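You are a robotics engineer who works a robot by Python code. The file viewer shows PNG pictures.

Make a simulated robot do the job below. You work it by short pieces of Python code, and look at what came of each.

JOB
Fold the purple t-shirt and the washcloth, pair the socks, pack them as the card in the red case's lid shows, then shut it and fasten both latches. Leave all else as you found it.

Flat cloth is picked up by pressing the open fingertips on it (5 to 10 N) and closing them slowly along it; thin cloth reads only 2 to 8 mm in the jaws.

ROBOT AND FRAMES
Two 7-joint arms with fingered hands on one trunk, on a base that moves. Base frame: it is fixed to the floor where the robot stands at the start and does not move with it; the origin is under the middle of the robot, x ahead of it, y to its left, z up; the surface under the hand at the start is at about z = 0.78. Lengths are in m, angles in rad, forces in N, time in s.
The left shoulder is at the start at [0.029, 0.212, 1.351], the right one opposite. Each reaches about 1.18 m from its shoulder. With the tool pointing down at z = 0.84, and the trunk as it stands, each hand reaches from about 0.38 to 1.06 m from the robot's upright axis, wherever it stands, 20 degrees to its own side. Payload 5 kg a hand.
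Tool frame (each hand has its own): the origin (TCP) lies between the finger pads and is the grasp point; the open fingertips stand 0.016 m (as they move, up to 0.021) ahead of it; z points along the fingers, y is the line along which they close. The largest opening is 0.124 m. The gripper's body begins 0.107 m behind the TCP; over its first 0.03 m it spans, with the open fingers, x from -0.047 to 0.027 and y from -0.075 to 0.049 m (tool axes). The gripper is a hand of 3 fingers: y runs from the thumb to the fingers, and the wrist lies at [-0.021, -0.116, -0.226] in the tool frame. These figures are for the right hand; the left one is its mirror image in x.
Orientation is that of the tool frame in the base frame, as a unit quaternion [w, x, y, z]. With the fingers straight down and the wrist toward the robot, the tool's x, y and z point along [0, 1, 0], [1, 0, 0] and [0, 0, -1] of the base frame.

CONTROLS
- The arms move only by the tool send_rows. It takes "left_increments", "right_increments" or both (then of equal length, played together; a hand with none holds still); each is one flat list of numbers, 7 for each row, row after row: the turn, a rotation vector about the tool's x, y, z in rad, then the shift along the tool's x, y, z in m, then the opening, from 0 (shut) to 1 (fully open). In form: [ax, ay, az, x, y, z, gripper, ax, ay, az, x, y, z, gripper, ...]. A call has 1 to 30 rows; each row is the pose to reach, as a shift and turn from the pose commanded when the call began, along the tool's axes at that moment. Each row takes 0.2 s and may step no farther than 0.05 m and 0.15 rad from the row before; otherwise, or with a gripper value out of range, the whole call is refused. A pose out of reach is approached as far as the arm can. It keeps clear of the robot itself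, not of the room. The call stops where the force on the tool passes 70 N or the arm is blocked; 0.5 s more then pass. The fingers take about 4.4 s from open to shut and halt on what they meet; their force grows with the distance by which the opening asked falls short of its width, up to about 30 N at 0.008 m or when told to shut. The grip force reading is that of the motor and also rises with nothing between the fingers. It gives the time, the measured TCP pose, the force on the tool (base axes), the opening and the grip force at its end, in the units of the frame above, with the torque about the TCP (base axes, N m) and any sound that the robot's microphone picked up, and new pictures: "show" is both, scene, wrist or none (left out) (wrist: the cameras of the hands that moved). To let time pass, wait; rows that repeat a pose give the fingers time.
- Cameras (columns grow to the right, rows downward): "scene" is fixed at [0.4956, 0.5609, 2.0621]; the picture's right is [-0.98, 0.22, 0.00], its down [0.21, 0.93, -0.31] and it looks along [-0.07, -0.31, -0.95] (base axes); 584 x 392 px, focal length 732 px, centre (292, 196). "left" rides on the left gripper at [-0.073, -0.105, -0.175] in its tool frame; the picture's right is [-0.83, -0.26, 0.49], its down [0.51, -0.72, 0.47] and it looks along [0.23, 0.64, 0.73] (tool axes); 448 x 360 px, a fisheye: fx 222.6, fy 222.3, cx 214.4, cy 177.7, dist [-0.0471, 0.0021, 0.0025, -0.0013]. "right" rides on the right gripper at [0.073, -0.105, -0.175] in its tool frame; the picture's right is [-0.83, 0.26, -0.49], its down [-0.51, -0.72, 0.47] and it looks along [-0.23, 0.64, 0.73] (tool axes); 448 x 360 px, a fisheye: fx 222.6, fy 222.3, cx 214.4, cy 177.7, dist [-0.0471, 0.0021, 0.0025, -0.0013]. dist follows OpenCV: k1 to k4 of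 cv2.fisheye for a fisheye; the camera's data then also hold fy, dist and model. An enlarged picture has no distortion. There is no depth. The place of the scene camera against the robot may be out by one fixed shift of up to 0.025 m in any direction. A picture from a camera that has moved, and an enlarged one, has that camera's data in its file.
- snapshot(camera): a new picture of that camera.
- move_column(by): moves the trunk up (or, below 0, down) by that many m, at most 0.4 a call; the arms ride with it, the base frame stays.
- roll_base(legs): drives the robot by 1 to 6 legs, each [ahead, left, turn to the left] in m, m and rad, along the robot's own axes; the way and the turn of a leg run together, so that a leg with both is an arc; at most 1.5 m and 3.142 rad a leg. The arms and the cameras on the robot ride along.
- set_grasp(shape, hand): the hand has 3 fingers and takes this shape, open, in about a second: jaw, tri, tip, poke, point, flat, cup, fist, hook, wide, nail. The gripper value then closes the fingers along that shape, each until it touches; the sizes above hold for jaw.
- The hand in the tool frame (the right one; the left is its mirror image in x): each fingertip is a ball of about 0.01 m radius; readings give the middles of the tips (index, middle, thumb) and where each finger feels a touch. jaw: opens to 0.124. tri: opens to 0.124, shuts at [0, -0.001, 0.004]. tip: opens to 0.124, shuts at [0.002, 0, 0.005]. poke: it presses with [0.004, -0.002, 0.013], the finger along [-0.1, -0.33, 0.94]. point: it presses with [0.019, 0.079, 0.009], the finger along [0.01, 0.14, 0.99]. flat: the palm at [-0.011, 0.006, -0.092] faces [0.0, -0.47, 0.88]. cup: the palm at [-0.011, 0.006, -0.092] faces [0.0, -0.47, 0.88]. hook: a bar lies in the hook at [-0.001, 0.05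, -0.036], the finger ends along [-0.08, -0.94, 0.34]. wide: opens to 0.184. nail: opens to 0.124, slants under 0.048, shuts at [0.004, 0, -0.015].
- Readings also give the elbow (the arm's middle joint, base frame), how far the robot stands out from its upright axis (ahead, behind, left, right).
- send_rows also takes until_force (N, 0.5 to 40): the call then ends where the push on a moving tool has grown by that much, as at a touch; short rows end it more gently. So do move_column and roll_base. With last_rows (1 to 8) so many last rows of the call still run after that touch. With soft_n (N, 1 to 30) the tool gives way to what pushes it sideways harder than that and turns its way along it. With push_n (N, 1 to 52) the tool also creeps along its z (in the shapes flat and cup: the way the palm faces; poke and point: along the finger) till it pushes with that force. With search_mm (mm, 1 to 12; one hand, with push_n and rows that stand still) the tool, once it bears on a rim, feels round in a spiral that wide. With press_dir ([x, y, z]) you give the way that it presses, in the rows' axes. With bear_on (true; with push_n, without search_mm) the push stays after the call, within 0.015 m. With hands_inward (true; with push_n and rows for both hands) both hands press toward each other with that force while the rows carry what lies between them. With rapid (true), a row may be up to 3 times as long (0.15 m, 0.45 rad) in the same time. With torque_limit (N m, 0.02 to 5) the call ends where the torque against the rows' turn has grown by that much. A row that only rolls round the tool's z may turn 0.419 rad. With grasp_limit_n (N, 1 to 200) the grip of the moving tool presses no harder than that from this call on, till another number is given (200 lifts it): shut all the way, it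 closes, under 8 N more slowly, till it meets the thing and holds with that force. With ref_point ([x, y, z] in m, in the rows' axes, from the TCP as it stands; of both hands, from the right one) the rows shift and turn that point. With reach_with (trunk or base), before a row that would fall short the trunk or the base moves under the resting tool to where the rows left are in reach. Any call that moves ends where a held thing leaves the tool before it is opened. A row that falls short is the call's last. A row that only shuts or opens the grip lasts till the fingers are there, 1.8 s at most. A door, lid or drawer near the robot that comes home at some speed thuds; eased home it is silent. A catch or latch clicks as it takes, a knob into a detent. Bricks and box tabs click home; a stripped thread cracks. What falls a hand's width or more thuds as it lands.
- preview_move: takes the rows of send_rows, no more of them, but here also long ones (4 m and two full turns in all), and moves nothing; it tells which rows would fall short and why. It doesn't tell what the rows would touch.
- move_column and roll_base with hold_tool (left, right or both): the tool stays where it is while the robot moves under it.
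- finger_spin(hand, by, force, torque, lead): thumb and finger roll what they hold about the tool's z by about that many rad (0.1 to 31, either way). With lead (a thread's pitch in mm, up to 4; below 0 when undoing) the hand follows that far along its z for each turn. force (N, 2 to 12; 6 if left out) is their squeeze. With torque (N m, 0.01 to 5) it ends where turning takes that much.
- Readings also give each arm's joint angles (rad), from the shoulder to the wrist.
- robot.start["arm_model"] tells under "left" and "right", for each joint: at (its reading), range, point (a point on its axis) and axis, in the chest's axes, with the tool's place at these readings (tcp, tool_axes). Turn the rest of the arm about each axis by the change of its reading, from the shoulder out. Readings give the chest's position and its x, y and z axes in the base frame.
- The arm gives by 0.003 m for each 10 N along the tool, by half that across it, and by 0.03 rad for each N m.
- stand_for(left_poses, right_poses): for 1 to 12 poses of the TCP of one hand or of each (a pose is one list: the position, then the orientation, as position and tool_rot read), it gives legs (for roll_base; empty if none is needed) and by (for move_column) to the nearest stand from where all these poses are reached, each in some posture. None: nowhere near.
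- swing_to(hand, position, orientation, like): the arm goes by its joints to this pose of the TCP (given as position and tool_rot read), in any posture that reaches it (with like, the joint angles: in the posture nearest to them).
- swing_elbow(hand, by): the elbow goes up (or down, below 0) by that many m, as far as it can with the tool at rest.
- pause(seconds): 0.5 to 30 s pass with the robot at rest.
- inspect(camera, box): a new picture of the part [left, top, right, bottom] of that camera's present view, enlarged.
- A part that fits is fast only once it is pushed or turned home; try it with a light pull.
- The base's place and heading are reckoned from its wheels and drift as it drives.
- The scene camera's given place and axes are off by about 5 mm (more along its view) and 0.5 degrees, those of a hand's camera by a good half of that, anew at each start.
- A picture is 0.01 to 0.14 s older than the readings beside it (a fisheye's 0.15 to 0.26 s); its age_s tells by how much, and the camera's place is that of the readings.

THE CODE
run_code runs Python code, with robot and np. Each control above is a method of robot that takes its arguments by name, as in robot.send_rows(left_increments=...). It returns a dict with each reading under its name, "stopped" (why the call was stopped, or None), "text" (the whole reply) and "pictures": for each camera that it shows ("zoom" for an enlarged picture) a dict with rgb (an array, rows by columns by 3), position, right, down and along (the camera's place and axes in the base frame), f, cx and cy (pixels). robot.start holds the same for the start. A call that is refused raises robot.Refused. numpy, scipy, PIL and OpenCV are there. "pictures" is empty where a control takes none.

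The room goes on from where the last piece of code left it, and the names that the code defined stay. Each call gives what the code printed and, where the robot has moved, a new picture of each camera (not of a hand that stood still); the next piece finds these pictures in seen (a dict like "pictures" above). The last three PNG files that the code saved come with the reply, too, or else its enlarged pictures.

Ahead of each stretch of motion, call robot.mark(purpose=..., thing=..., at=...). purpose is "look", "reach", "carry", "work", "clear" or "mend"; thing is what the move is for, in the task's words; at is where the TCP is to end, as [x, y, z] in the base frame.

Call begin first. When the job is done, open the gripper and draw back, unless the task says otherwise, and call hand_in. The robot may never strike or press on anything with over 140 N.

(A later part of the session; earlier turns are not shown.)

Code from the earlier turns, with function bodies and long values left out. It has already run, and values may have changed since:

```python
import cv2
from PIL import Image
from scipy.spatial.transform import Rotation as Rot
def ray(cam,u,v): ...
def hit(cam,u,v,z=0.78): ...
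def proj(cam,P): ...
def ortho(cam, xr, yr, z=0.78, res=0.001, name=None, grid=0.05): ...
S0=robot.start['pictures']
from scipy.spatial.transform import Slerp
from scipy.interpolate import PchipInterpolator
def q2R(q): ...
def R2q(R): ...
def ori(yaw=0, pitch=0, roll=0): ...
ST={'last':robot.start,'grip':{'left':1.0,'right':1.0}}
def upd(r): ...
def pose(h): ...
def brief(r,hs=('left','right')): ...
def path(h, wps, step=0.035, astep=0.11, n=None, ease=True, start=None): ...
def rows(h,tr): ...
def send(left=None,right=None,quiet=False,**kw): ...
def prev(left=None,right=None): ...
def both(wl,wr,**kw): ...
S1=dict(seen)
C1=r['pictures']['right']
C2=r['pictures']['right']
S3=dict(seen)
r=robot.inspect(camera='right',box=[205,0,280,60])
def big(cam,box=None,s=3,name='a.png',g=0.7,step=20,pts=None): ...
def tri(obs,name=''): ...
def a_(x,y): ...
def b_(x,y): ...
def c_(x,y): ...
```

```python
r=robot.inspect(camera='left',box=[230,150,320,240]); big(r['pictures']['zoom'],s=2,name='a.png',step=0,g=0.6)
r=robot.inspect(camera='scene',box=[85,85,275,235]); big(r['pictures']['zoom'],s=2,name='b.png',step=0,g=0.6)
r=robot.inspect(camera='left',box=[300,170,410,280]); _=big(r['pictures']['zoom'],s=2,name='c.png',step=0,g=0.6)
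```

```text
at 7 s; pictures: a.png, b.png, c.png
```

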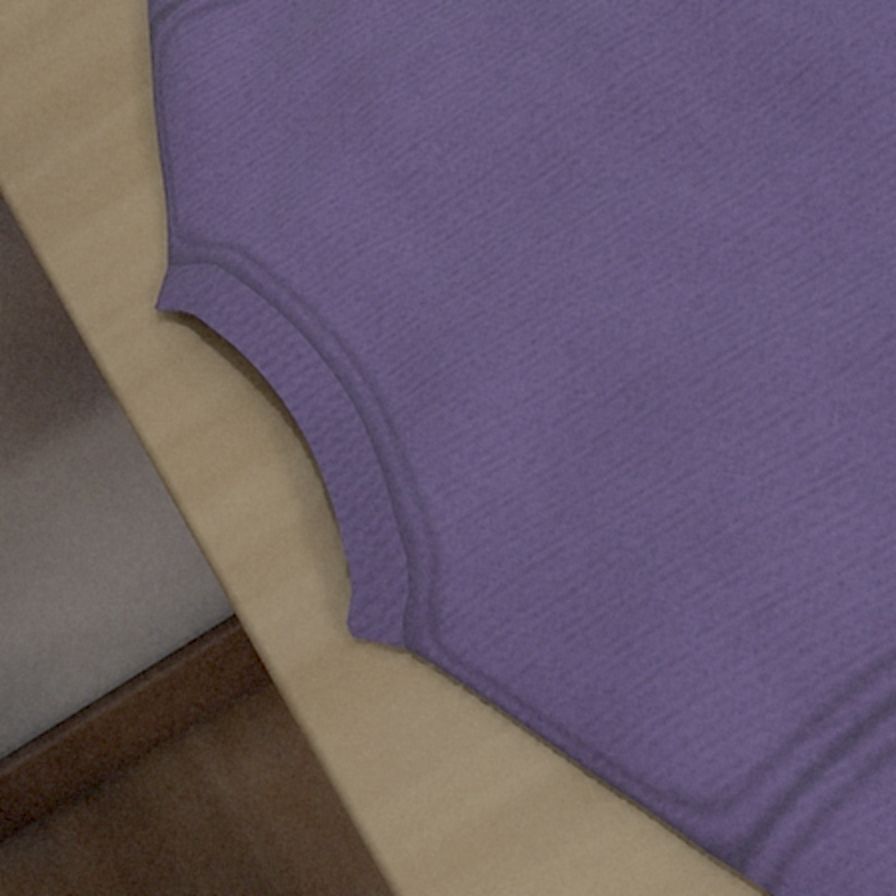

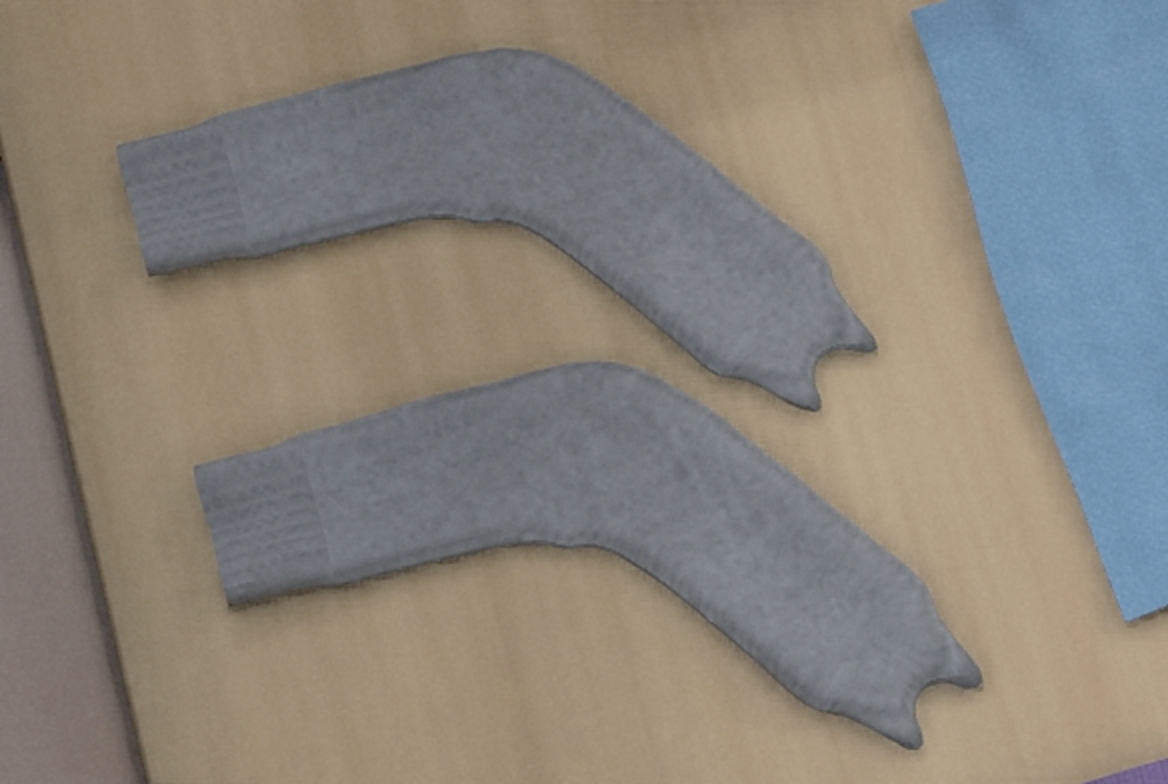

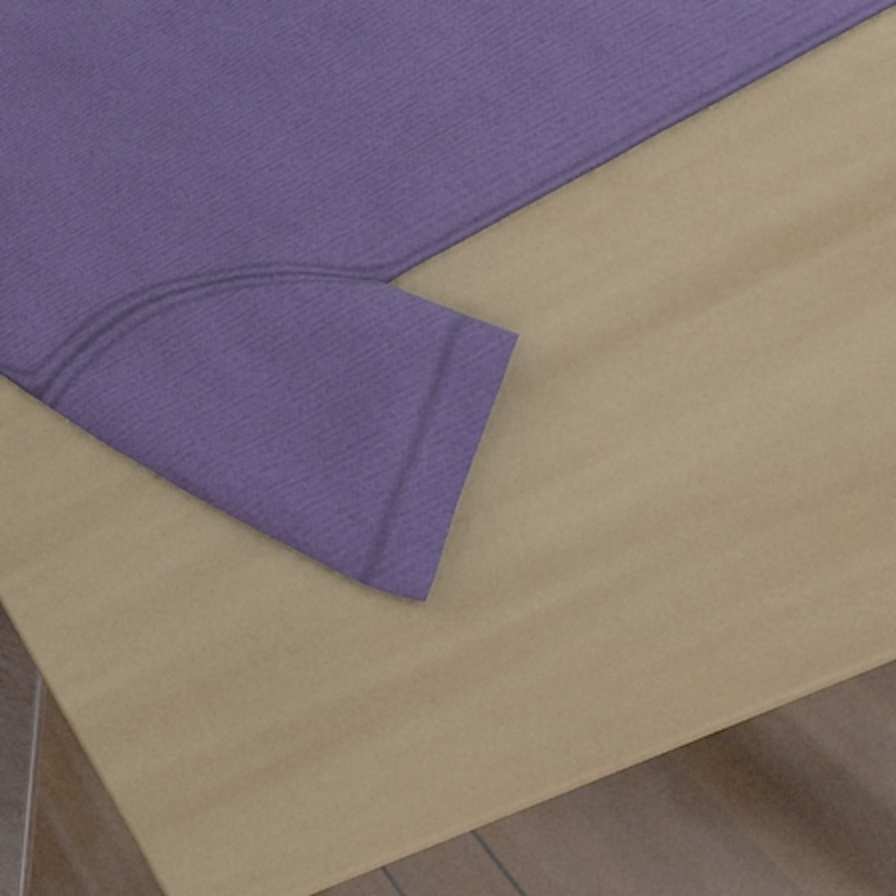

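```python
from scipy.optimize import least_squares
AM=robot.start['arm_model']
def fk(h,q,chest=None):
    m=AM[h]; R=np.eye(3); t=np.zeros(3); pts=[]
    for i in range(7):
        p=np.array(m['point'][i]); a=np.array(m['axis'][i]); a=a/np.linalg.norm(a)
        pts.append(R@p+t)
        Ri=Rot.from_rotvec(a*(q[i]-m['at'][i])).as_matrix()
        t=t+R@(p-Ri@p); R=R@Ri
    P=R@np.array(m['tcp'])+t; T=R@np.array(m['tool_axes']).T
    cp,cA=chest if chest is not None else chest_now()
    return cp+cA@P, cA@T, [cp+cA@x for x in pts]
def chest_now():
    r=ST['last']; return np.array(r['chest position']),np.array(r['chest axes']).T
def chest_at(x,y,hd=0):
    Rz=Rot.from_euler('z',hd,degrees=True).as_matrix()
    return np.array([x,y,0])+Rz@np.array([0.009,0,1.355]),Rz@np.array(robot.start['chest axes']).T
def ik(h,p,R,chest=None,q0=None,w=0.01):
    rg=np.array(AM[h]['range']); q0=np.array(ST['last'][h+'_joint angles'] if q0 is None else q0)
    Rm=R.as_matrix()
    def f(q):
        P,T,_=fk(h,q,chest)
        return np.concatenate([(P-p)*5,Rot.from_matrix(T.T@Rm).as_rotvec(),w*(q-q0)])
    s=least_squares(f,np.clip(q0,rg[:,0]+0.03,rg[:,1]-0.03),bounds=(rg[:,0]+0.02,rg[:,1]-0.02))
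    e=f(s.x); return s.x,np.linalg.norm(e[:3])/5,np.linalg.norm(e[3:6]),fk(h,s.x,chest)[2]
print(fk('right',ST['last']['right_joint angles'])[0],pose('right')[0],ST['last']['right_joint angles'])
def oriB(yaw,tilt,axis_dir):
    # hand with heading yaw, then tilted so the fingers point 'tilt' deg toward horizontal direction axis_dir (deg)
    d=np.array([np.cos(np.radians(axis_dir)),np.sin(np.radians(axis_dir)),0])
    ax=np.cross([0,0,-1.],d)
    return Rot.from_rotvec(ax*np.radians(tilt))*ori(yaw)
ch=chest_at(-0.25,0.38)
for h,pts in (('right',[(0.29,0.22),(0.42,0.22),(0.57,0.23),(0.44,0.22)]),('left',[(0.2,0.48),(0.47,0.5),(0.63,0.51),(0.37,0.49)])):
    sg=1 if h=='right' else -1
    for yaw in (0,45*sg,90*sg):
        for p in pts:
            o=[]
            for tl in (40,20,0,-20,-35,-50):
                q,ep,er,pp=ik(h,np.array([*p,0.8]),oriB(yaw,tl,0),ch)
                o.append('%d:%s'%(tl,'ok' if ep<0.002 and er<0.02 else 'X'))
            print(h,yaw,p,o)
```

```text
[ 0.3447 -0.4394  0.9999] [ 0.3449 -0.4396  1.0002] [0.344, 0.81, -0.023, 2.176, 0.332, -1.597, 0.864]
right 0 (0.29, 0.22) ['40:ok', '20:ok', '0:ok', '-20:ok', '-35:ok', '-50:ok']
right 0 (0.42, 0.22) ['40:ok', '20:ok', '0:ok', '-20:ok', '-35:ok', '-50:ok']
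right 0 (0.57, 0.23) ['40:ok', '20:ok', '0:ok', '-20:ok', '-35:ok', '-50:X']
right 0 (0.44, 0.22) ['40:ok', '20:ok', '0:ok', '-20:ok', '-35:ok', '-50:ok']
right 45 (0.29, 0.22) ['40:ok', '20:ok', '0:ok', '-20:ok', '-35:ok', '-50:ok']
right 45 (0.42, 0.22) ['40:ok', '20:ok', '0:ok', '-20:ok', '-35:ok', '-50:ok']
right 45 (0.57, 0.23) ['40:ok', '20:ok', '0:ok', '-20:ok', '-35:ok', '-50:X']
right 45 (0.44, 0.22) ['40:ok', '20:ok', '0:ok', '-20:ok', '-35:ok', '-50:ok']
right 90 (0.29, 0.22) ['40:ok', '20:ok', '0:ok', '-20:ok', '-35:ok', '-50:ok']
right 90 (0.42, 0.22) ['40:ok', '20:ok', '0:ok', '-20:ok', '-35:ok', '-50:X']
right 90 (0.57, 0.23) ['40:ok', '20:ok', '0:ok', '-20:X', '-35:X', '-50:X']
right 90 (0.44, 0.22) ['40:ok', '20:ok', '0:ok', '-20:ok', '-35:ok', '-50:X']
left 0 (0.2, 0.48) ['40:ok', '20:ok', '0:ok', '-20:ok', '-35:ok', '-50:ok']
left 0 (0.47, 0.5) ['40:ok', '20:ok', '0:ok', '-20:ok', '-35:ok', '-50:ok']
left 0 (0.63, 0.51) ['40:ok', '20:ok', '0:ok', '-20:ok', '-35:X', '-50:X']
left 0 (0.37, 0.49) ['40:ok', '20:ok', '0:ok', '-20:ok', '-35:ok', '-50:ok']
left -45 (0.2, 0.48) ['40:ok', '20:ok', '0:ok', '-20:ok', '-35:ok', '-50:ok']
left -45 (0.47, 0.5) ['40:ok', '20:ok', '0:ok', '-20:ok', '-35:ok', '-50:ok']
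left -45 (0.63, 0.51) ['40:ok', '20:ok', '0:ok', '-20:ok', '-35:X', '-50:X']
left -45 (0.37, 0.49) ['40:ok', '20:ok', '0:ok', '-20:ok', '-35:ok', '-50:ok']
left -90 (0.2, 0.48) ['40:ok', '20:ok', '0:ok', '-20:ok', '-35:ok', '-50:ok']
left -90 (0.47, 0.5) ['40:ok', '20:ok', '0:ok', '-20:ok', '-35:ok', '-50:X']
left -90 (0.63, 0.51) ['40:ok', '20:ok', '0:X', '-20:X', '-35:X', '-50:X']
left -90 (0.37, 0.49) ['40:ok', '20:ok', '0:ok', '-20:ok', '-35:ok', '-50:ok']
at 7 s; pictures: none, as the robot has not moved
```

```python
big(S0['left'],[40,200,340,360],3,'a.png',g=0.5); _=big(S1['left'],[40,200,340,360],3,'b.png',g=0.5)
_=ortho(S1['right'],(0.1,0.8),(-0.25,0.6),z=0.779,res=0.0008,name='c.png')
```

```text
at 7 s; pictures: a.png, b.png, c.png
```

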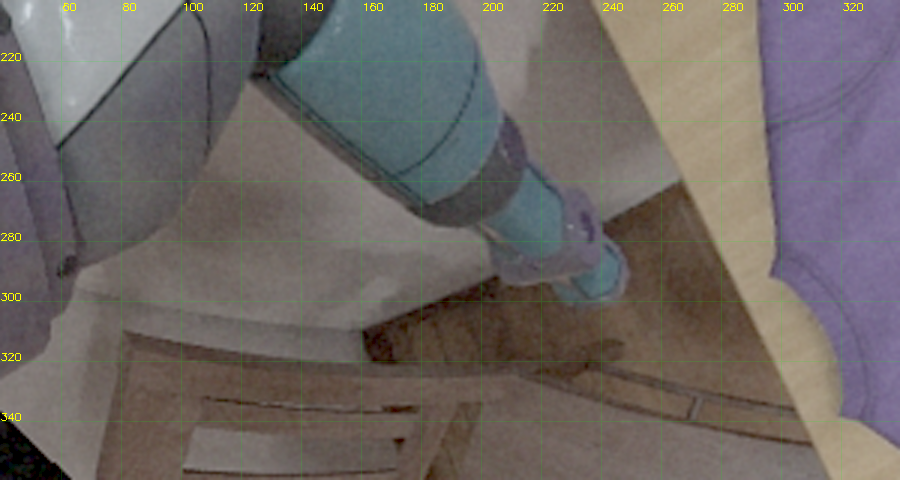

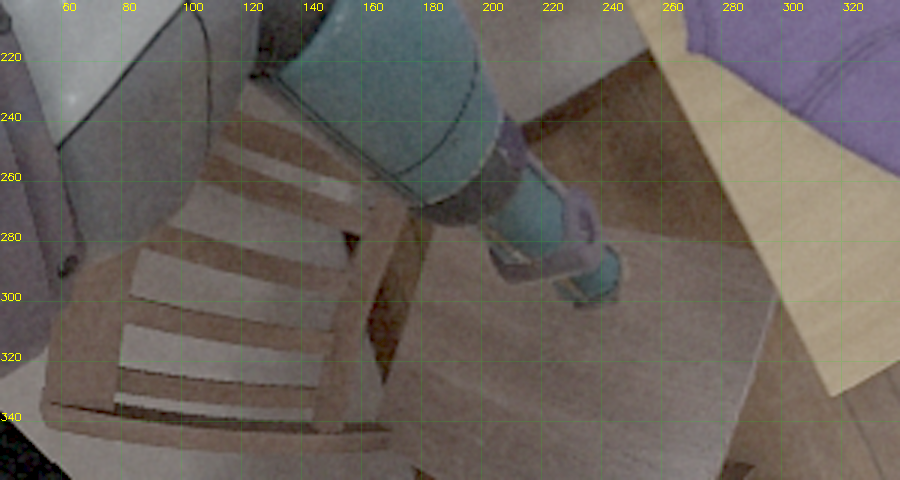

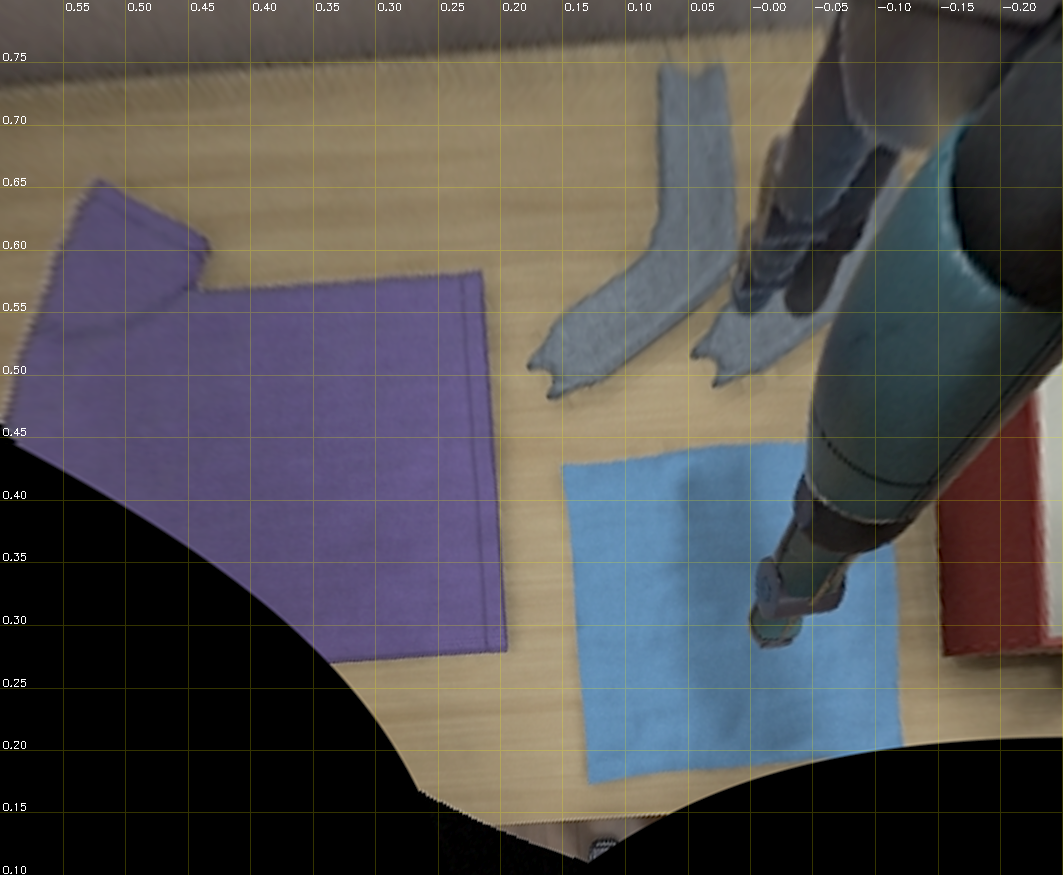

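```python
c=S1['left']
for uv in [(278,358),(298,297),(165,340),(183,272)]: print(uv,hit(c,*uv,z=0.45))
for z in (0.8,0.9,1.0): print(z,hit(c,53,335,z=z),hit(S0['left'],80,311,z=z))
print(hit(c,285,357,0))
print(ST['last']['stands out'],ST['last']['left_elbow'],ST['last']['right_elbow'])
```

```text
(278, 358) [0.0249 0.7901 0.45  ]
(298, 297) [0.2061 0.6619 0.45  ]
(165, 340) [0.1931 1.2197 0.45  ]
(183, 272) [0.4623 1.0456 0.45  ]
0.8 [0.2087 1.5993 0.8   ] [0.5601 1.2728 0.8   ]
0.9 [0.1985 1.3163 0.9   ] [0.5237 1.0781 0.9   ]
1.0 [0.1882 1.0332 1.    ] [0.4873 0.8833 1.    ]
[-0.0737  0.8998  0.    ]
[0.68, 0.26, 0.72, 0.65] [-0.2569, 0.6033, 1.074] [-0.1511, -0.558, 1.0262]
at 7 s; pictures: none, as the robot has not moved
```

```python
robot.mark(purpose='reach',thing='purple t-shirt, near sleeve and hem corner',at=[0.30,0.222,0.93])
tl,tr=both([([0.215,0.482-0.36,0.93],ori(3.7),0.29)],[([0.305,0.222-0.36,0.94],ori(3.7),0.29)],step=0.04)
print(len(tl)); p=prev(tl,tr)
if 'every row' in p['text']:
    r=send(tl,tr); print(r['left_fingertips'],r['right_fingertips'])
    r=upd(robot.roll_base(legs=[[0,0.36,0]])); brief(r); print(r['robot x, y, heading'],r['left_elbow'],r['right_elbow'])
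```

```text
15
every row is in reach
left fingertips at the last pose, as now bent (base frame): [[0.287, 0.117, 0.926], [0.285, 0.142, 0.925], [0.143, 0.117, 0.928]]
right fingertips at the last pose, as now bent (base frame): [[0.375, -0.124, 0.936], [0.377, -0.149, 0.935], [0.233, -0.143, 0.938]]
t 10.6 stopped None
  left [0.215  0.1215 0.9296] y [ 1.    0.06 -0.  ] z [-0.  0. -1.] F [0.0, 0.0, 0.0] gap 0.0381 gf 0.1
  right [ 0.3047 -0.1382  0.9401] y [ 1.    0.06 -0.  ] z [-0.  0. -1.] F [-0.2, -0.2, 0.1] gap 0.0366 gf 0.0
   > left joints allow a turn about the tool's z of: [4.712, -1.396]
   > right joints allow a turn about the tool's z of: [1.396, -4.189]
[[-0.0088, 0.0253, 0.004], [0.0155, 0.0272, 0.0046], [-0.0004, -0.0281, 0.0035]] [[0.008, 0.0261, 0.0057], [-0.0139, 0.0274, 0.0052], [0.0017, -0.0283, 0.0033]]
t 14.2 stopped None
  left [0.2147 0.4841 0.9297] y [ 1.    0.06 -0.  ] z [-0. -0. -1.] F [0.1, 0.2, 0.0] gap 0.0355 gf 0.0
  right [0.3032 0.2243 0.9402] y [1.   0.06 0.  ] z [-0.  0. -1.] F [-0.1, 0.0, 0.2] gap 0.0352 gf 0.1
[-0.2501, 0.3608, 0.005] [-0.164, 0.758, 0.911] [-0.081, -0.092, 0.9631]
at 14 s; pictures: scene, right, left
```

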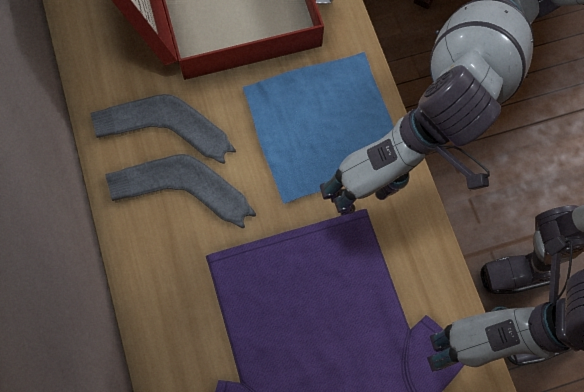

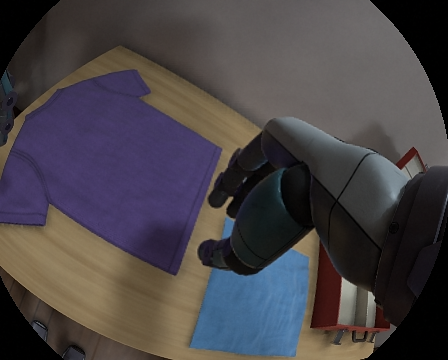

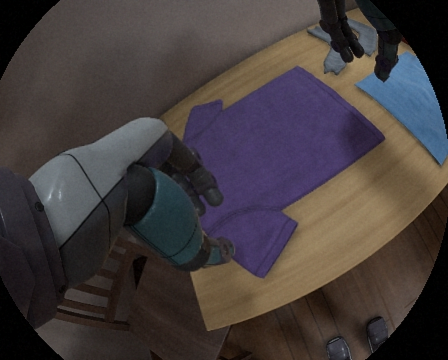

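```python
S4=dict(seen)
ortho(S4['right'],(0.1,0.72),(0.1,0.7),z=0.78,res=0.0007,name='a.png');
_=ortho(S4['left'],(0.1,0.72),(0.1,0.7),z=0.78,res=0.0007,name='b.png')
print(ST['last']['left_fingertips'],ST['last']['right_fingertips'])
```

```text
[[-0.0089, 0.0284, 0.0047], [0.0151, 0.0277, 0.005], [-0.0004, -0.0291, 0.0038]] [[0.0085, 0.0278, 0.0054], [-0.016, 0.0281, 0.005], [-0.0004, -0.0292, 0.0048]]
at 14 s; pictures: a.png, b.png
```

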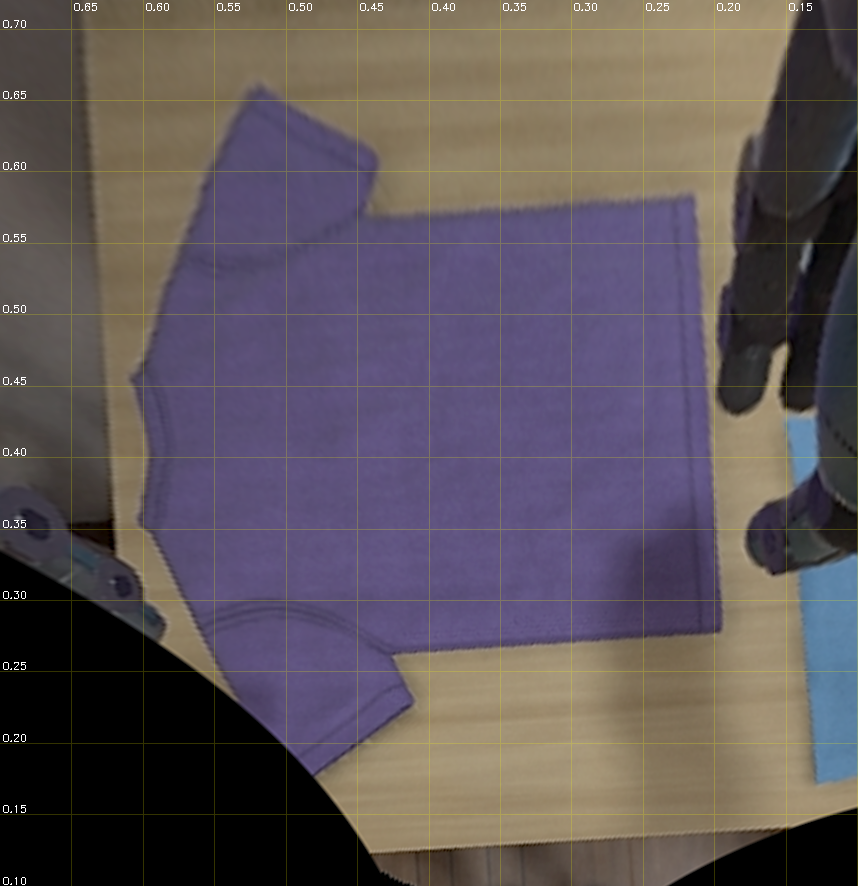

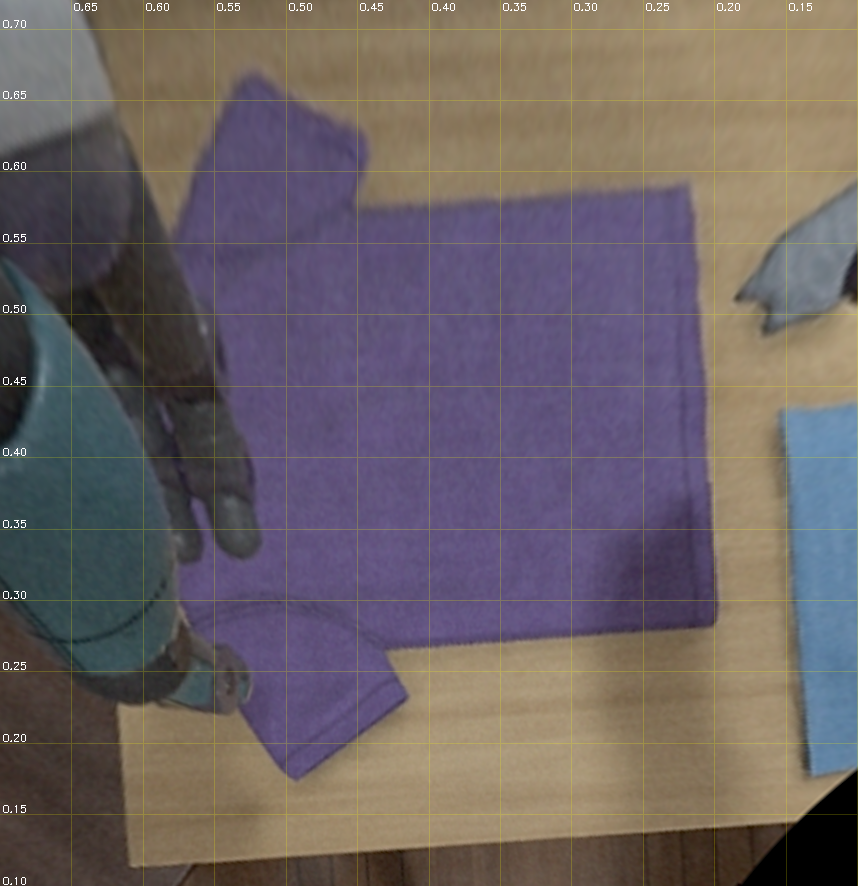

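```python
def pinch_rows(h,shift,g0,nhold=4,nclose=9,nend=3,g1=0.0):
    p,R=pose(h); tr=[(p,R,g0)]*nhold
    for i in range(1,nclose+1):
        a=i/nclose; tr.append((p+np.array(shift)*a,R,g0+(g1-g0)*a))
    tr+= [tr[-1]]*nend
    return tr
ZT=0.779
robot.mark(purpose='reach',thing='purple t-shirt, near sleeve and hem corner',at=[0.310,0.222,0.797])
tl,tr=both([([0.216,0.490,0.804],ori(3.7))],[([0.310,0.222,0.804],ori(3.7))],step=0.03)
r=send(tl,tr)
v=np.array([0.998,0.065,0])
r=send(pinch_rows('left',v*0.015,0.29,nhold=6),pinch_rows('right',v*0.015,0.29,nhold=6),push_n=7,show='wrist')
print(r['text'])
def zoomtcp(h,half=45,name=None,off=(0,0)):
    r=robot.inspect(camera=h,box=[224-half+off[0],222-half+off[1],224+half+off[0],222+half+off[1]] if h=='left' else [205-half+off[0],222-half+off[1],205+half+off[0],222+half+off[1]])
    z=r['pictures']['zoom']
    if name: big(z,s=2,name=name,step=0,g=0.6)
    return z
zoomtcp('left',60,'a.png');_=zoomtcp('right',60,'b.png')
```

```text
t 16.1 stopped None
  left [0.2156 0.49   0.8033] y [1.   0.06 0.  ] z [ 0. -0. -1.] F [-0.2, 0.3, 0.1] gap 0.0355 gf 0.0
  right [0.3098 0.222  0.8036] y [1.   0.06 0.  ] z [-0.  0. -1.] F [-0.2, 0.4, 0.3] gap 0.0352 gf 0.1
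   > left joints allow a turn about the tool's z of: [4.887, -1.222]
   > right joints allow a turn about the tool's z of: [1.745, -4.189]
t 20.3 stopped None
  left [0.2304 0.49   0.7984] y [1.   0.06 0.01] z [ 0.01 -0.01 -1.  ] F [-0.7, -2.2, 8.3] gap 0.0056 gf 29.8
  right [0.3244 0.2242 0.7961] y [1.   0.07 0.  ] z [ 0.    0.01 -1.  ] F [-1.1, 1.8, 7.4] gap 0.0052 gf 29.5
   > left_mean force: [-1.17, -1.18, 7.33]
   > right_mean force: [-1.32, -0.28, 7.18]
   > left joints allow a turn about the tool's z of: [4.887, -1.745]
   > right joints allow a turn about the tool's z of: [1.745, -4.014]
time: 20.3
left_position: [0.2304, 0.49, 0.7984]
left_tool_rot: [0.005, 0.684, 0.729, 0.001]
left_force: [-0.7, -2.2, 8.3]
left_mean force: [-1.17, -1.18, 7.33]
left_ft_torque: [-0.1, -0.11, -0.06]
left_finger_gap: 0.0056
left_grasp_force: 29.8
left_shape: jaw
left_fingertips: [[-0.0067, 0.0132, 0.0035], [0.0163, 0.0068, 0.0021], [0.0008, -0.0048, 0.0022]]
left_joint angles: [0.168, 0.456, -0.499, 2.217, -0.054, -1.405, 0.724]
left_elbow: [-0.225, 0.7701, 0.912]
right_position: [0.3244, 0.2242, 0.7961]
right_tool_rot: [-0.001, 0.683, 0.731, 0.003]
right_force: [-1.1, 1.8, 7.4]
right_mean force: [-1.32, -0.28, 7.18]
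right_ft_torque: [0.05, -0.06, 0.01]
right_finger_gap: 0.0052
right_grasp_force: 29.5
right_shape: jaw
right_fingertips: [[0.0056, 0.0115, 0.004], [-0.0153, 0.0082, 0.0031], [-0.0015, -0.0064, 0.0007]]
right_joint angles: [0.403, 0.555, -0.578, 2.03, 0.176, -1.295, 0.675]
right_elbow: [-0.127, -0.0832, 0.9441]
left joints allow a turn about the tool's z of: [4.887, -1.745]
right joints allow a turn about the tool's z of: [1.745, -4.014]
trunk travel left (down, up): [-0.533, 0.03]
robot x, y, heading: [-0.2501, 0.3606, 0.006]
stands out: [0.64, 0.26, 0.5, 0.54]
chest position: [-0.2455, 0.3635, 1.355]
chest axes: [[0.972, 0.0009, -0.2351], [-0.0009, 1.0, 0.0], [0.2351, 0.0002, 0.972]]
at 20 s; pictures: scene, right, left, a.png, b.png
```

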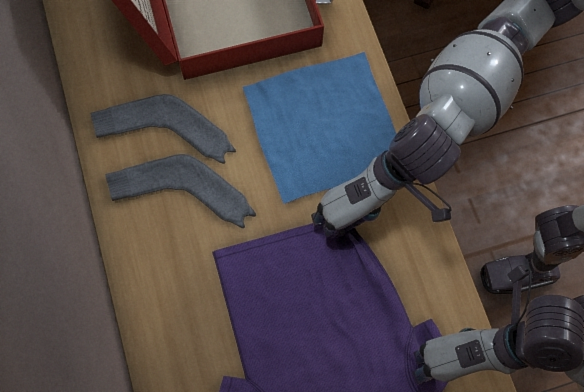

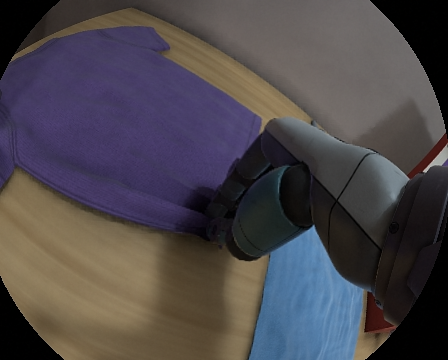

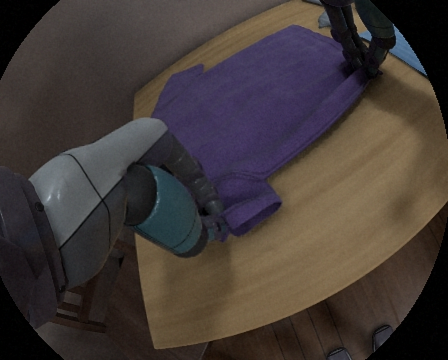

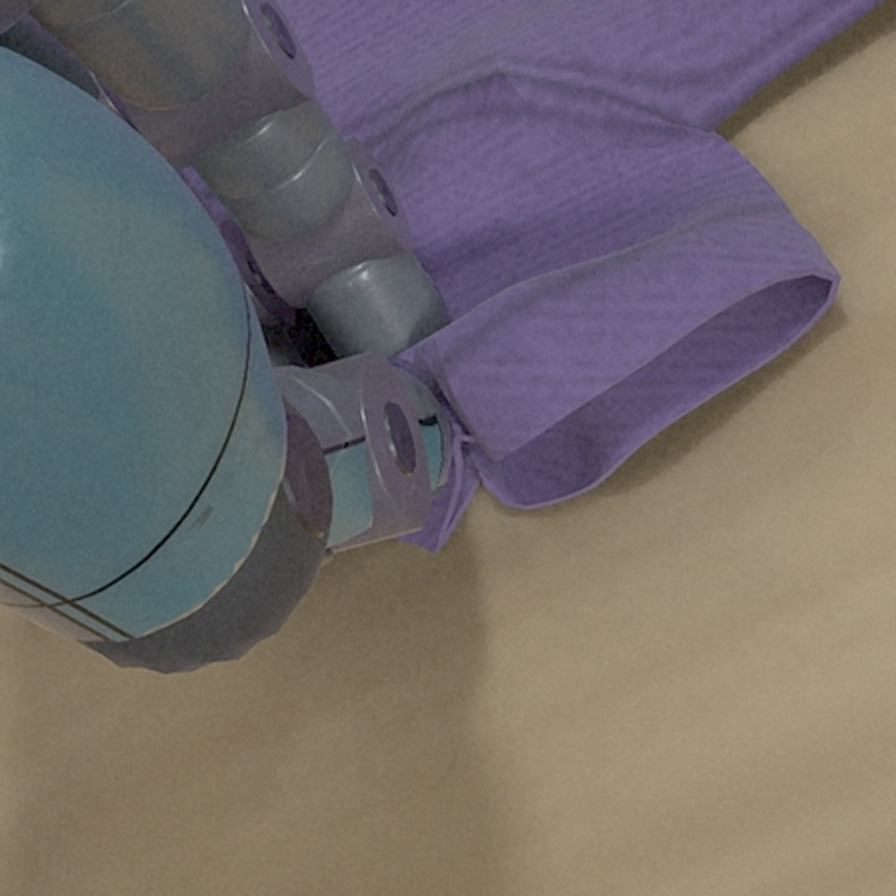

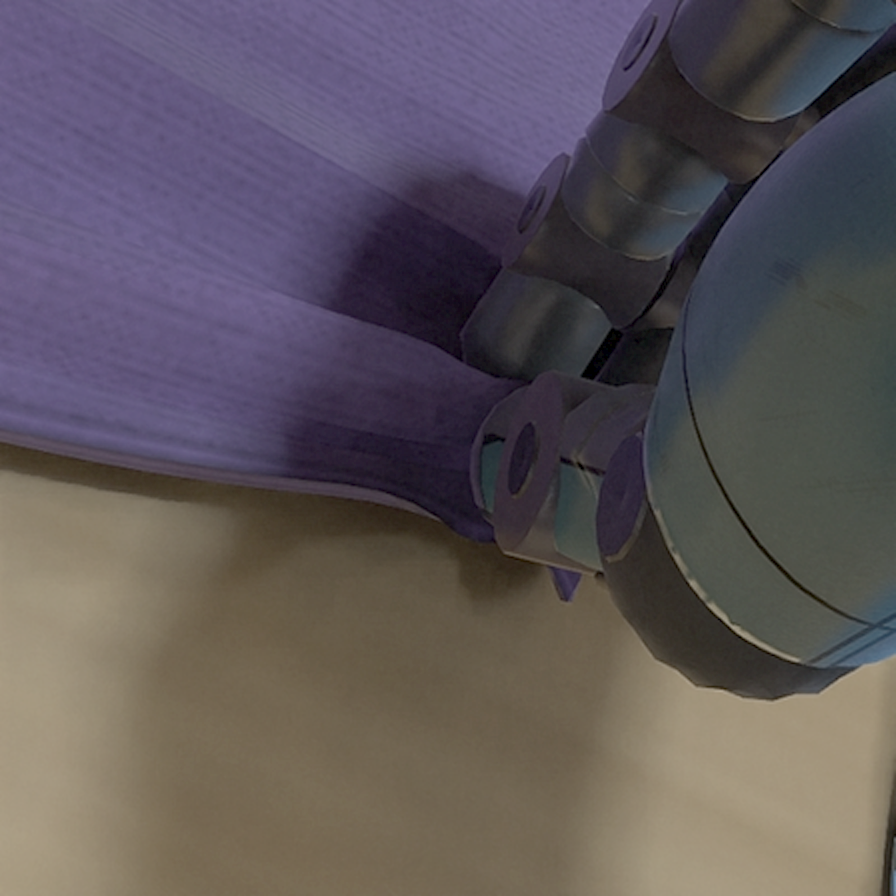

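```python
SOFF=np.array([0.004,-0.007,0])
def sc(pic=None):
    c=dict(pic if pic is not None else seen['scene']); c['position']=np.array(c['position'])+SOFF; return c
def scz(center,half=0.2,z=0.78):
    c=sc(); uv=proj(c,[[center[0],center[1],z]])[0]; hw=half*731.5/1.35
    b=[int(max(0,uv[0]-hw*1.3)),int(max(0,uv[1]-hw)),int(min(584,uv[0]+hw*1.3)),int(min(392,uv[1]+hw))]
    return sc(robot.inspect(camera='scene',box=b)['pictures']['zoom'])
ortho(sc(),(0.1,0.72),(0.1,0.7),z=0.78,res=0.0007,name='a.png');
_=ortho(seen['right'],(0.1,0.72),(0.1,0.7),z=0.78,res=0.0007,name='b.png')
```

```text
at 20 s; pictures: a.png, b.png
```

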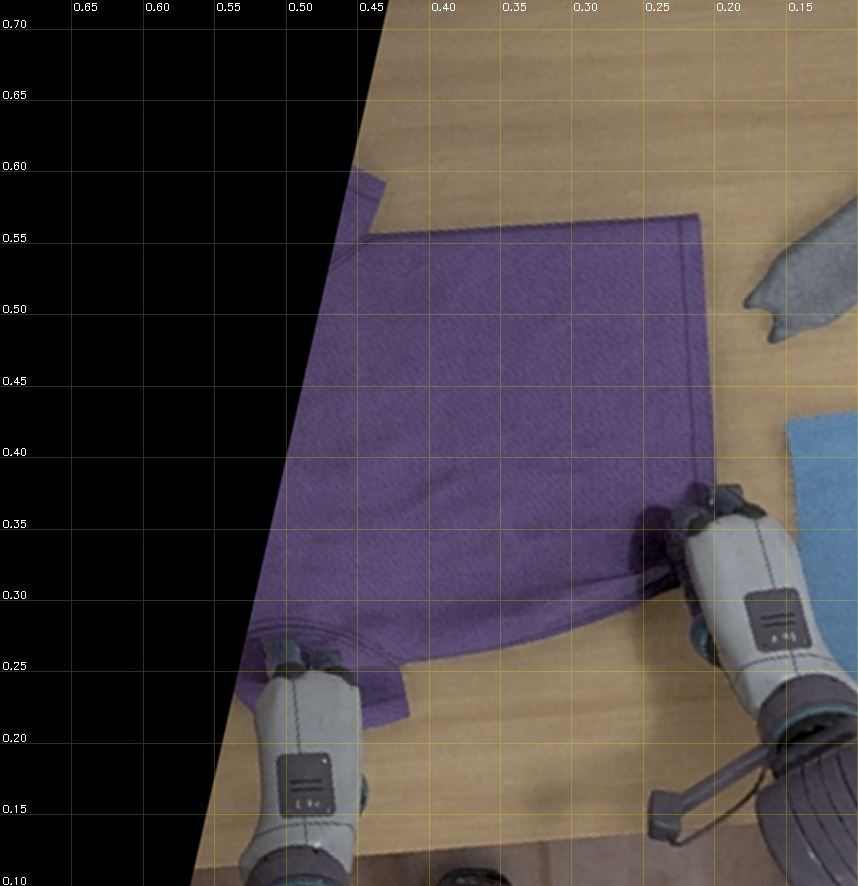

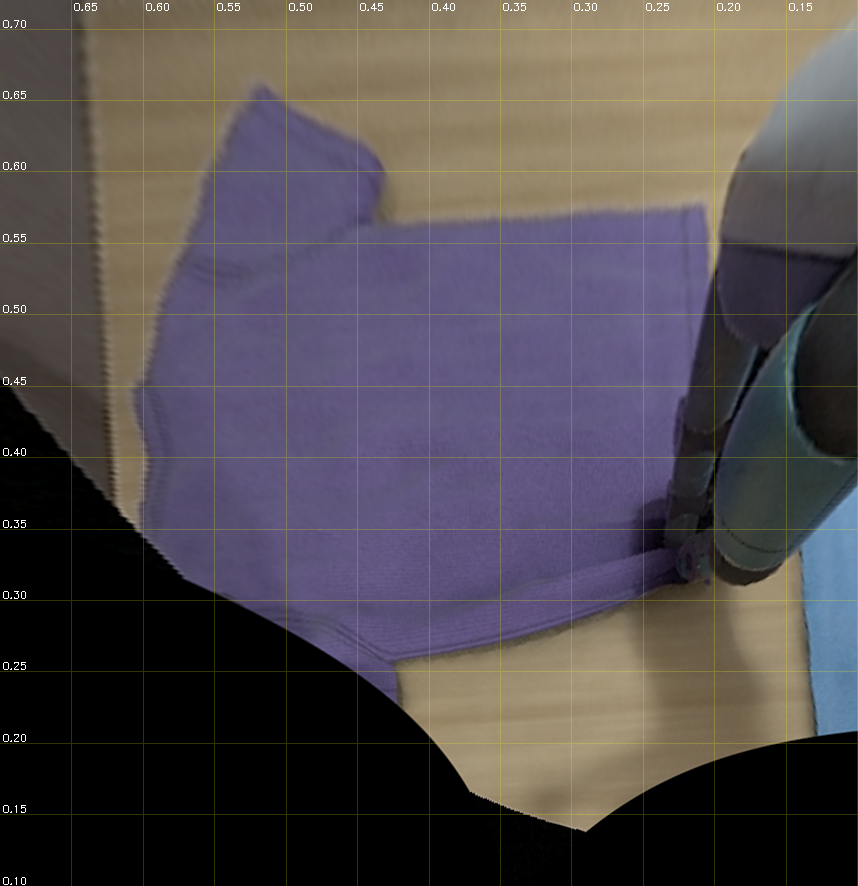

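```python
def arcw(h,pts,yaw,v=np.array([0.998,0.065,0])):
    p0,_=pose(h); w=[]
    for x,z,pt in pts:
        p=p0+v*(x-p0[0])/v[0]; p[2]=z; w.append((p,ori(yaw,pt),None))
    return w
wl=arcw('left',[(0.242,0.835,-6),(0.28,0.870,-14),(0.33,0.882,-22),(0.38,0.858,-30),(0.412,0.815,-35)],3.7)
wr=arcw('right',[(0.326,0.812,-9),(0.338,0.826,-18),(0.355,0.830,-27),(0.372,0.824,-36),(0.385,0.814,-45)],3.7)
def timed(h,w,k=3):
    # equal rows per waypoint
    p0,R0=pose(h); P=np.array([p0]+[a[0] for a in w]); Rs=Rot.concatenate([R0]+[a[1] for a in w]); G=[ST['grip'][h]]
    for a in w: G.append(G[-1] if len(a)<3 or a[2] is None else a[2])
    s=np.concatenate([[0],np.cumsum(k if np.iterable(k) else [k]*len(w))]); t=np.arange(1,s[-1]+1)
    pp=PchipInterpolator(s,P)(t); rr=Slerp(s,Rs)(t); gg=np.interp(t,s,G)
    return [(pp[i],rr[i],float(gg[i])) for i in range(len(t))]
tl=timed('left',wl);tr=timed('right',wr)
p=prev(tl,tr)
if 'every row' in p['text']:
    robot.mark(purpose='work',thing='purple t-shirt, fold the near side and sleeve in',at=list(wr[-1][0]))
    r=send(tl,tr)
    zoomtcp('left',80,'a.png');_=zoomtcp('right',80,'b.png')
```

```text
every row is in reach
left fingertips at the last pose, as now bent (base frame): [[0.421, 0.497, 0.799], [0.416, 0.518, 0.804], [0.408, 0.503, 0.812]]
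right fingertips at the last pose, as now bent (base frame): [[0.39, 0.233, 0.799], [0.39, 0.212, 0.802], [0.381, 0.224, 0.814]]
t 23.9 stopped None
  left [0.4124 0.5022 0.8099] y [ 0.81  0.05 -0.58] z [-0.58 -0.03 -0.81] F [0.2, 0.2, -0.2] gap 0.0044 gf 29.7
  right [0.386  0.226  0.8101] y [ 0.71  0.04 -0.71] z [-0.71 -0.04 -0.71] F [-0.3, 0.0, 0.2] gap 0.0044 gf 30.0
   > left joints allow a turn about the tool's z of: [2.094, -2.094]
   > right joints allow a turn about the tool's z of: [1.92, -1.745]
at 24 s; pictures: scene, right, left, a.png, b.png
```

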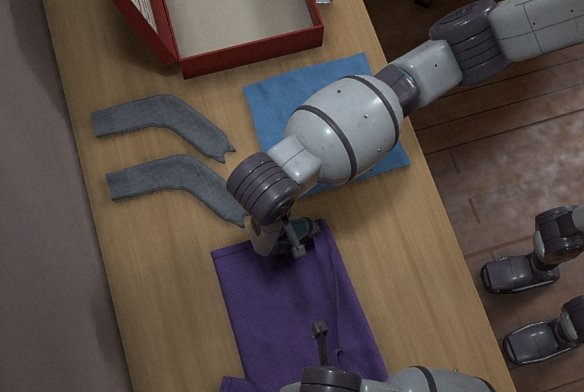

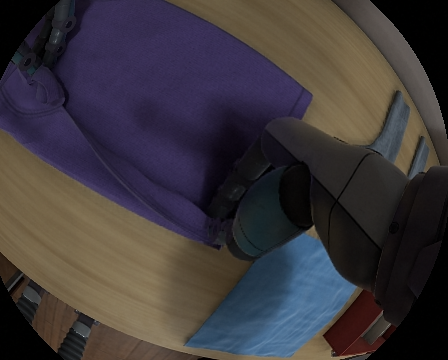

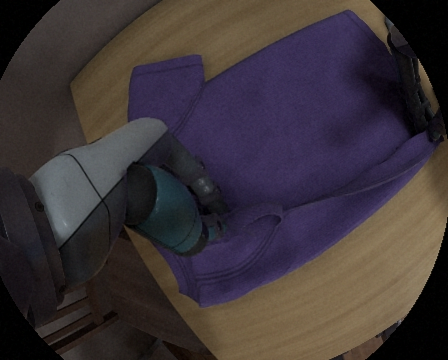

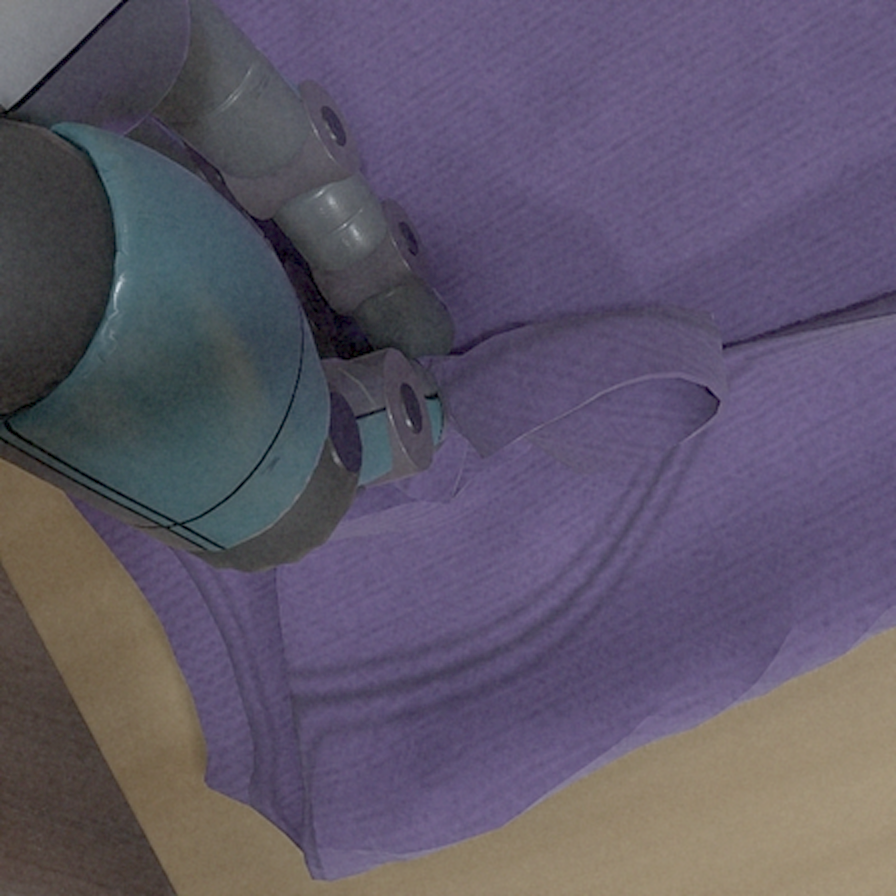

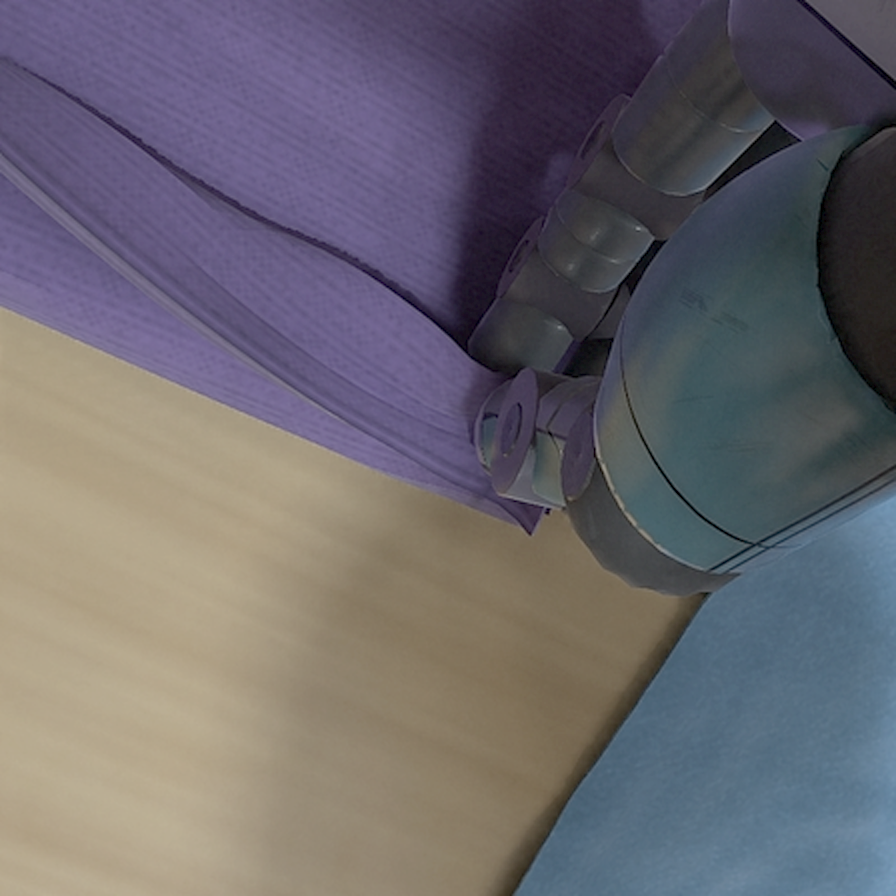

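```python
def o3(xr=(0.22,0.70),yr=(0.15,0.68),z=0.783,res=0.0007,cams=('scene','left','right'),pics=None):
    pics=pics or seen
    for c,n in zip(cams,('a.png','b.png','c.png')):
        if c in pics: ortho(sc(pics[c]) if c=='scene' else pics[c],xr,yr,z=z,res=res,name=n)
o3()
```

```text
at 24 s; pictures: a.png, b.png, c.png
```

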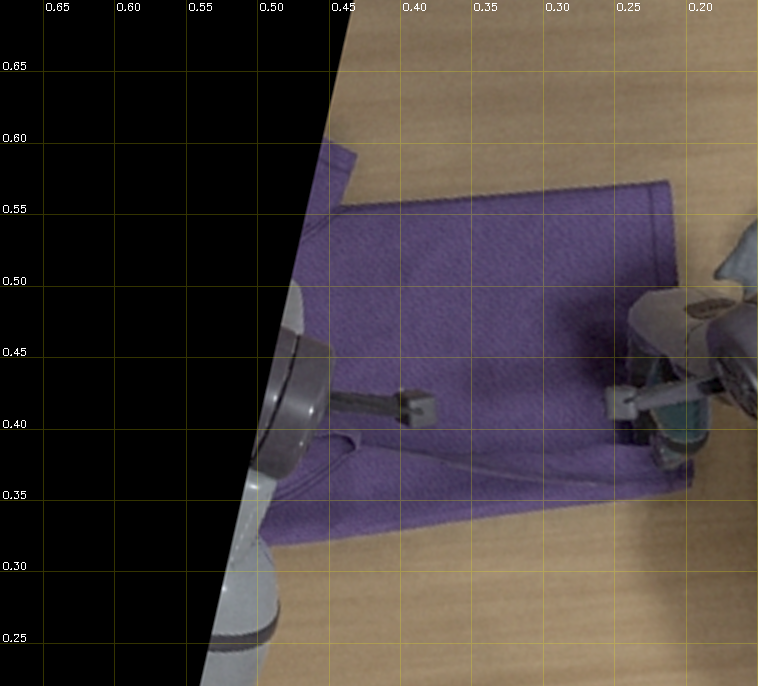

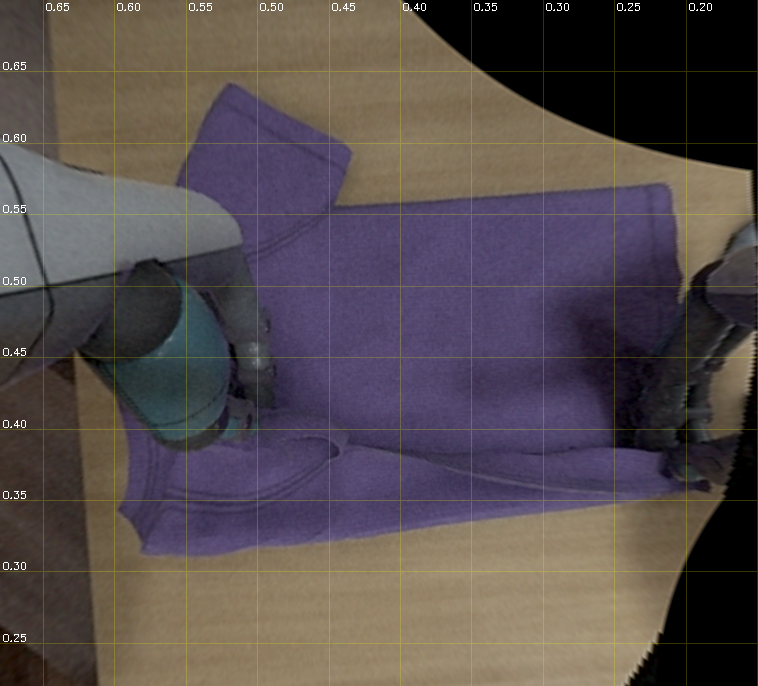

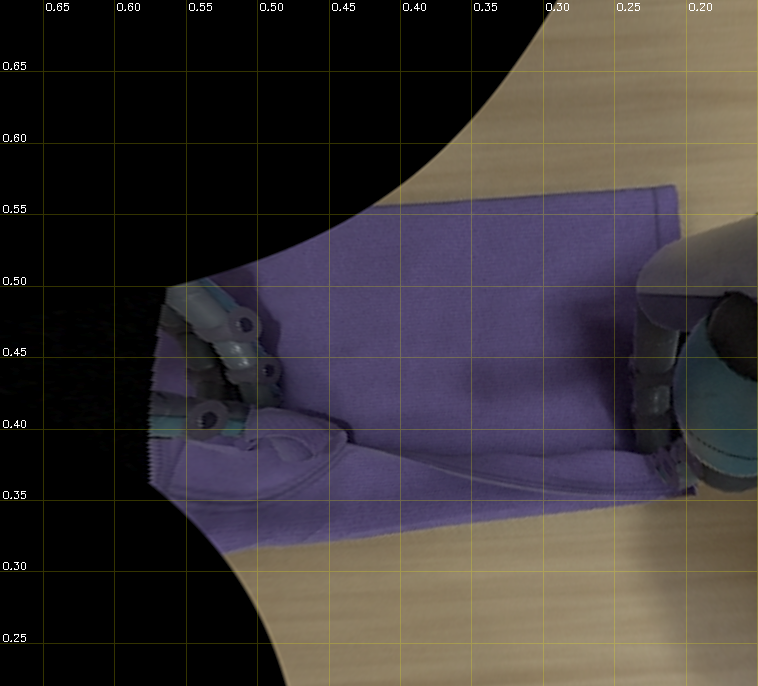

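```python
def rel(h,g,n=6,up=0.003,side=-1):
    p,R=pose(h); y=R.as_matrix()[:,1]; g0=ST['grip'][h]
    return [(p+side*y*(g*0.124/2-0.002)*(i/n)+np.array([0,0,up])*(i/n),R,g0+(g-g0)*i/n) for i in range(1,n+1)]
robot.mark(purpose='clear',thing='purple t-shirt, near side',at=[0.368,0.226,0.83])
r=send(rel('left',0.42,9),rel('right',0.42,9))
zoomtcp('left',80,'a.png');_=zoomtcp('right',80,'b.png')
```

```text
t 26.6 stopped None
  left [0.3933 0.5013 0.8263] y [ 0.81  0.05 -0.58] z [-0.58 -0.03 -0.82] F [0.2, 0.1, -0.6] gap 0.0485 gf 0.0
  right [0.3682 0.2254 0.8299] y [ 0.71  0.04 -0.71] z [-0.71 -0.05 -0.71] F [-0.2, 0.0, 0.1] gap 0.0474 gf 0.0
   > left joints allow a turn about the tool's z of: [2.269, -2.094]
   > right joints allow a turn about the tool's z of: [1.92, -1.92]
at 27 s; pictures: scene, right, left, a.png, b.png
```

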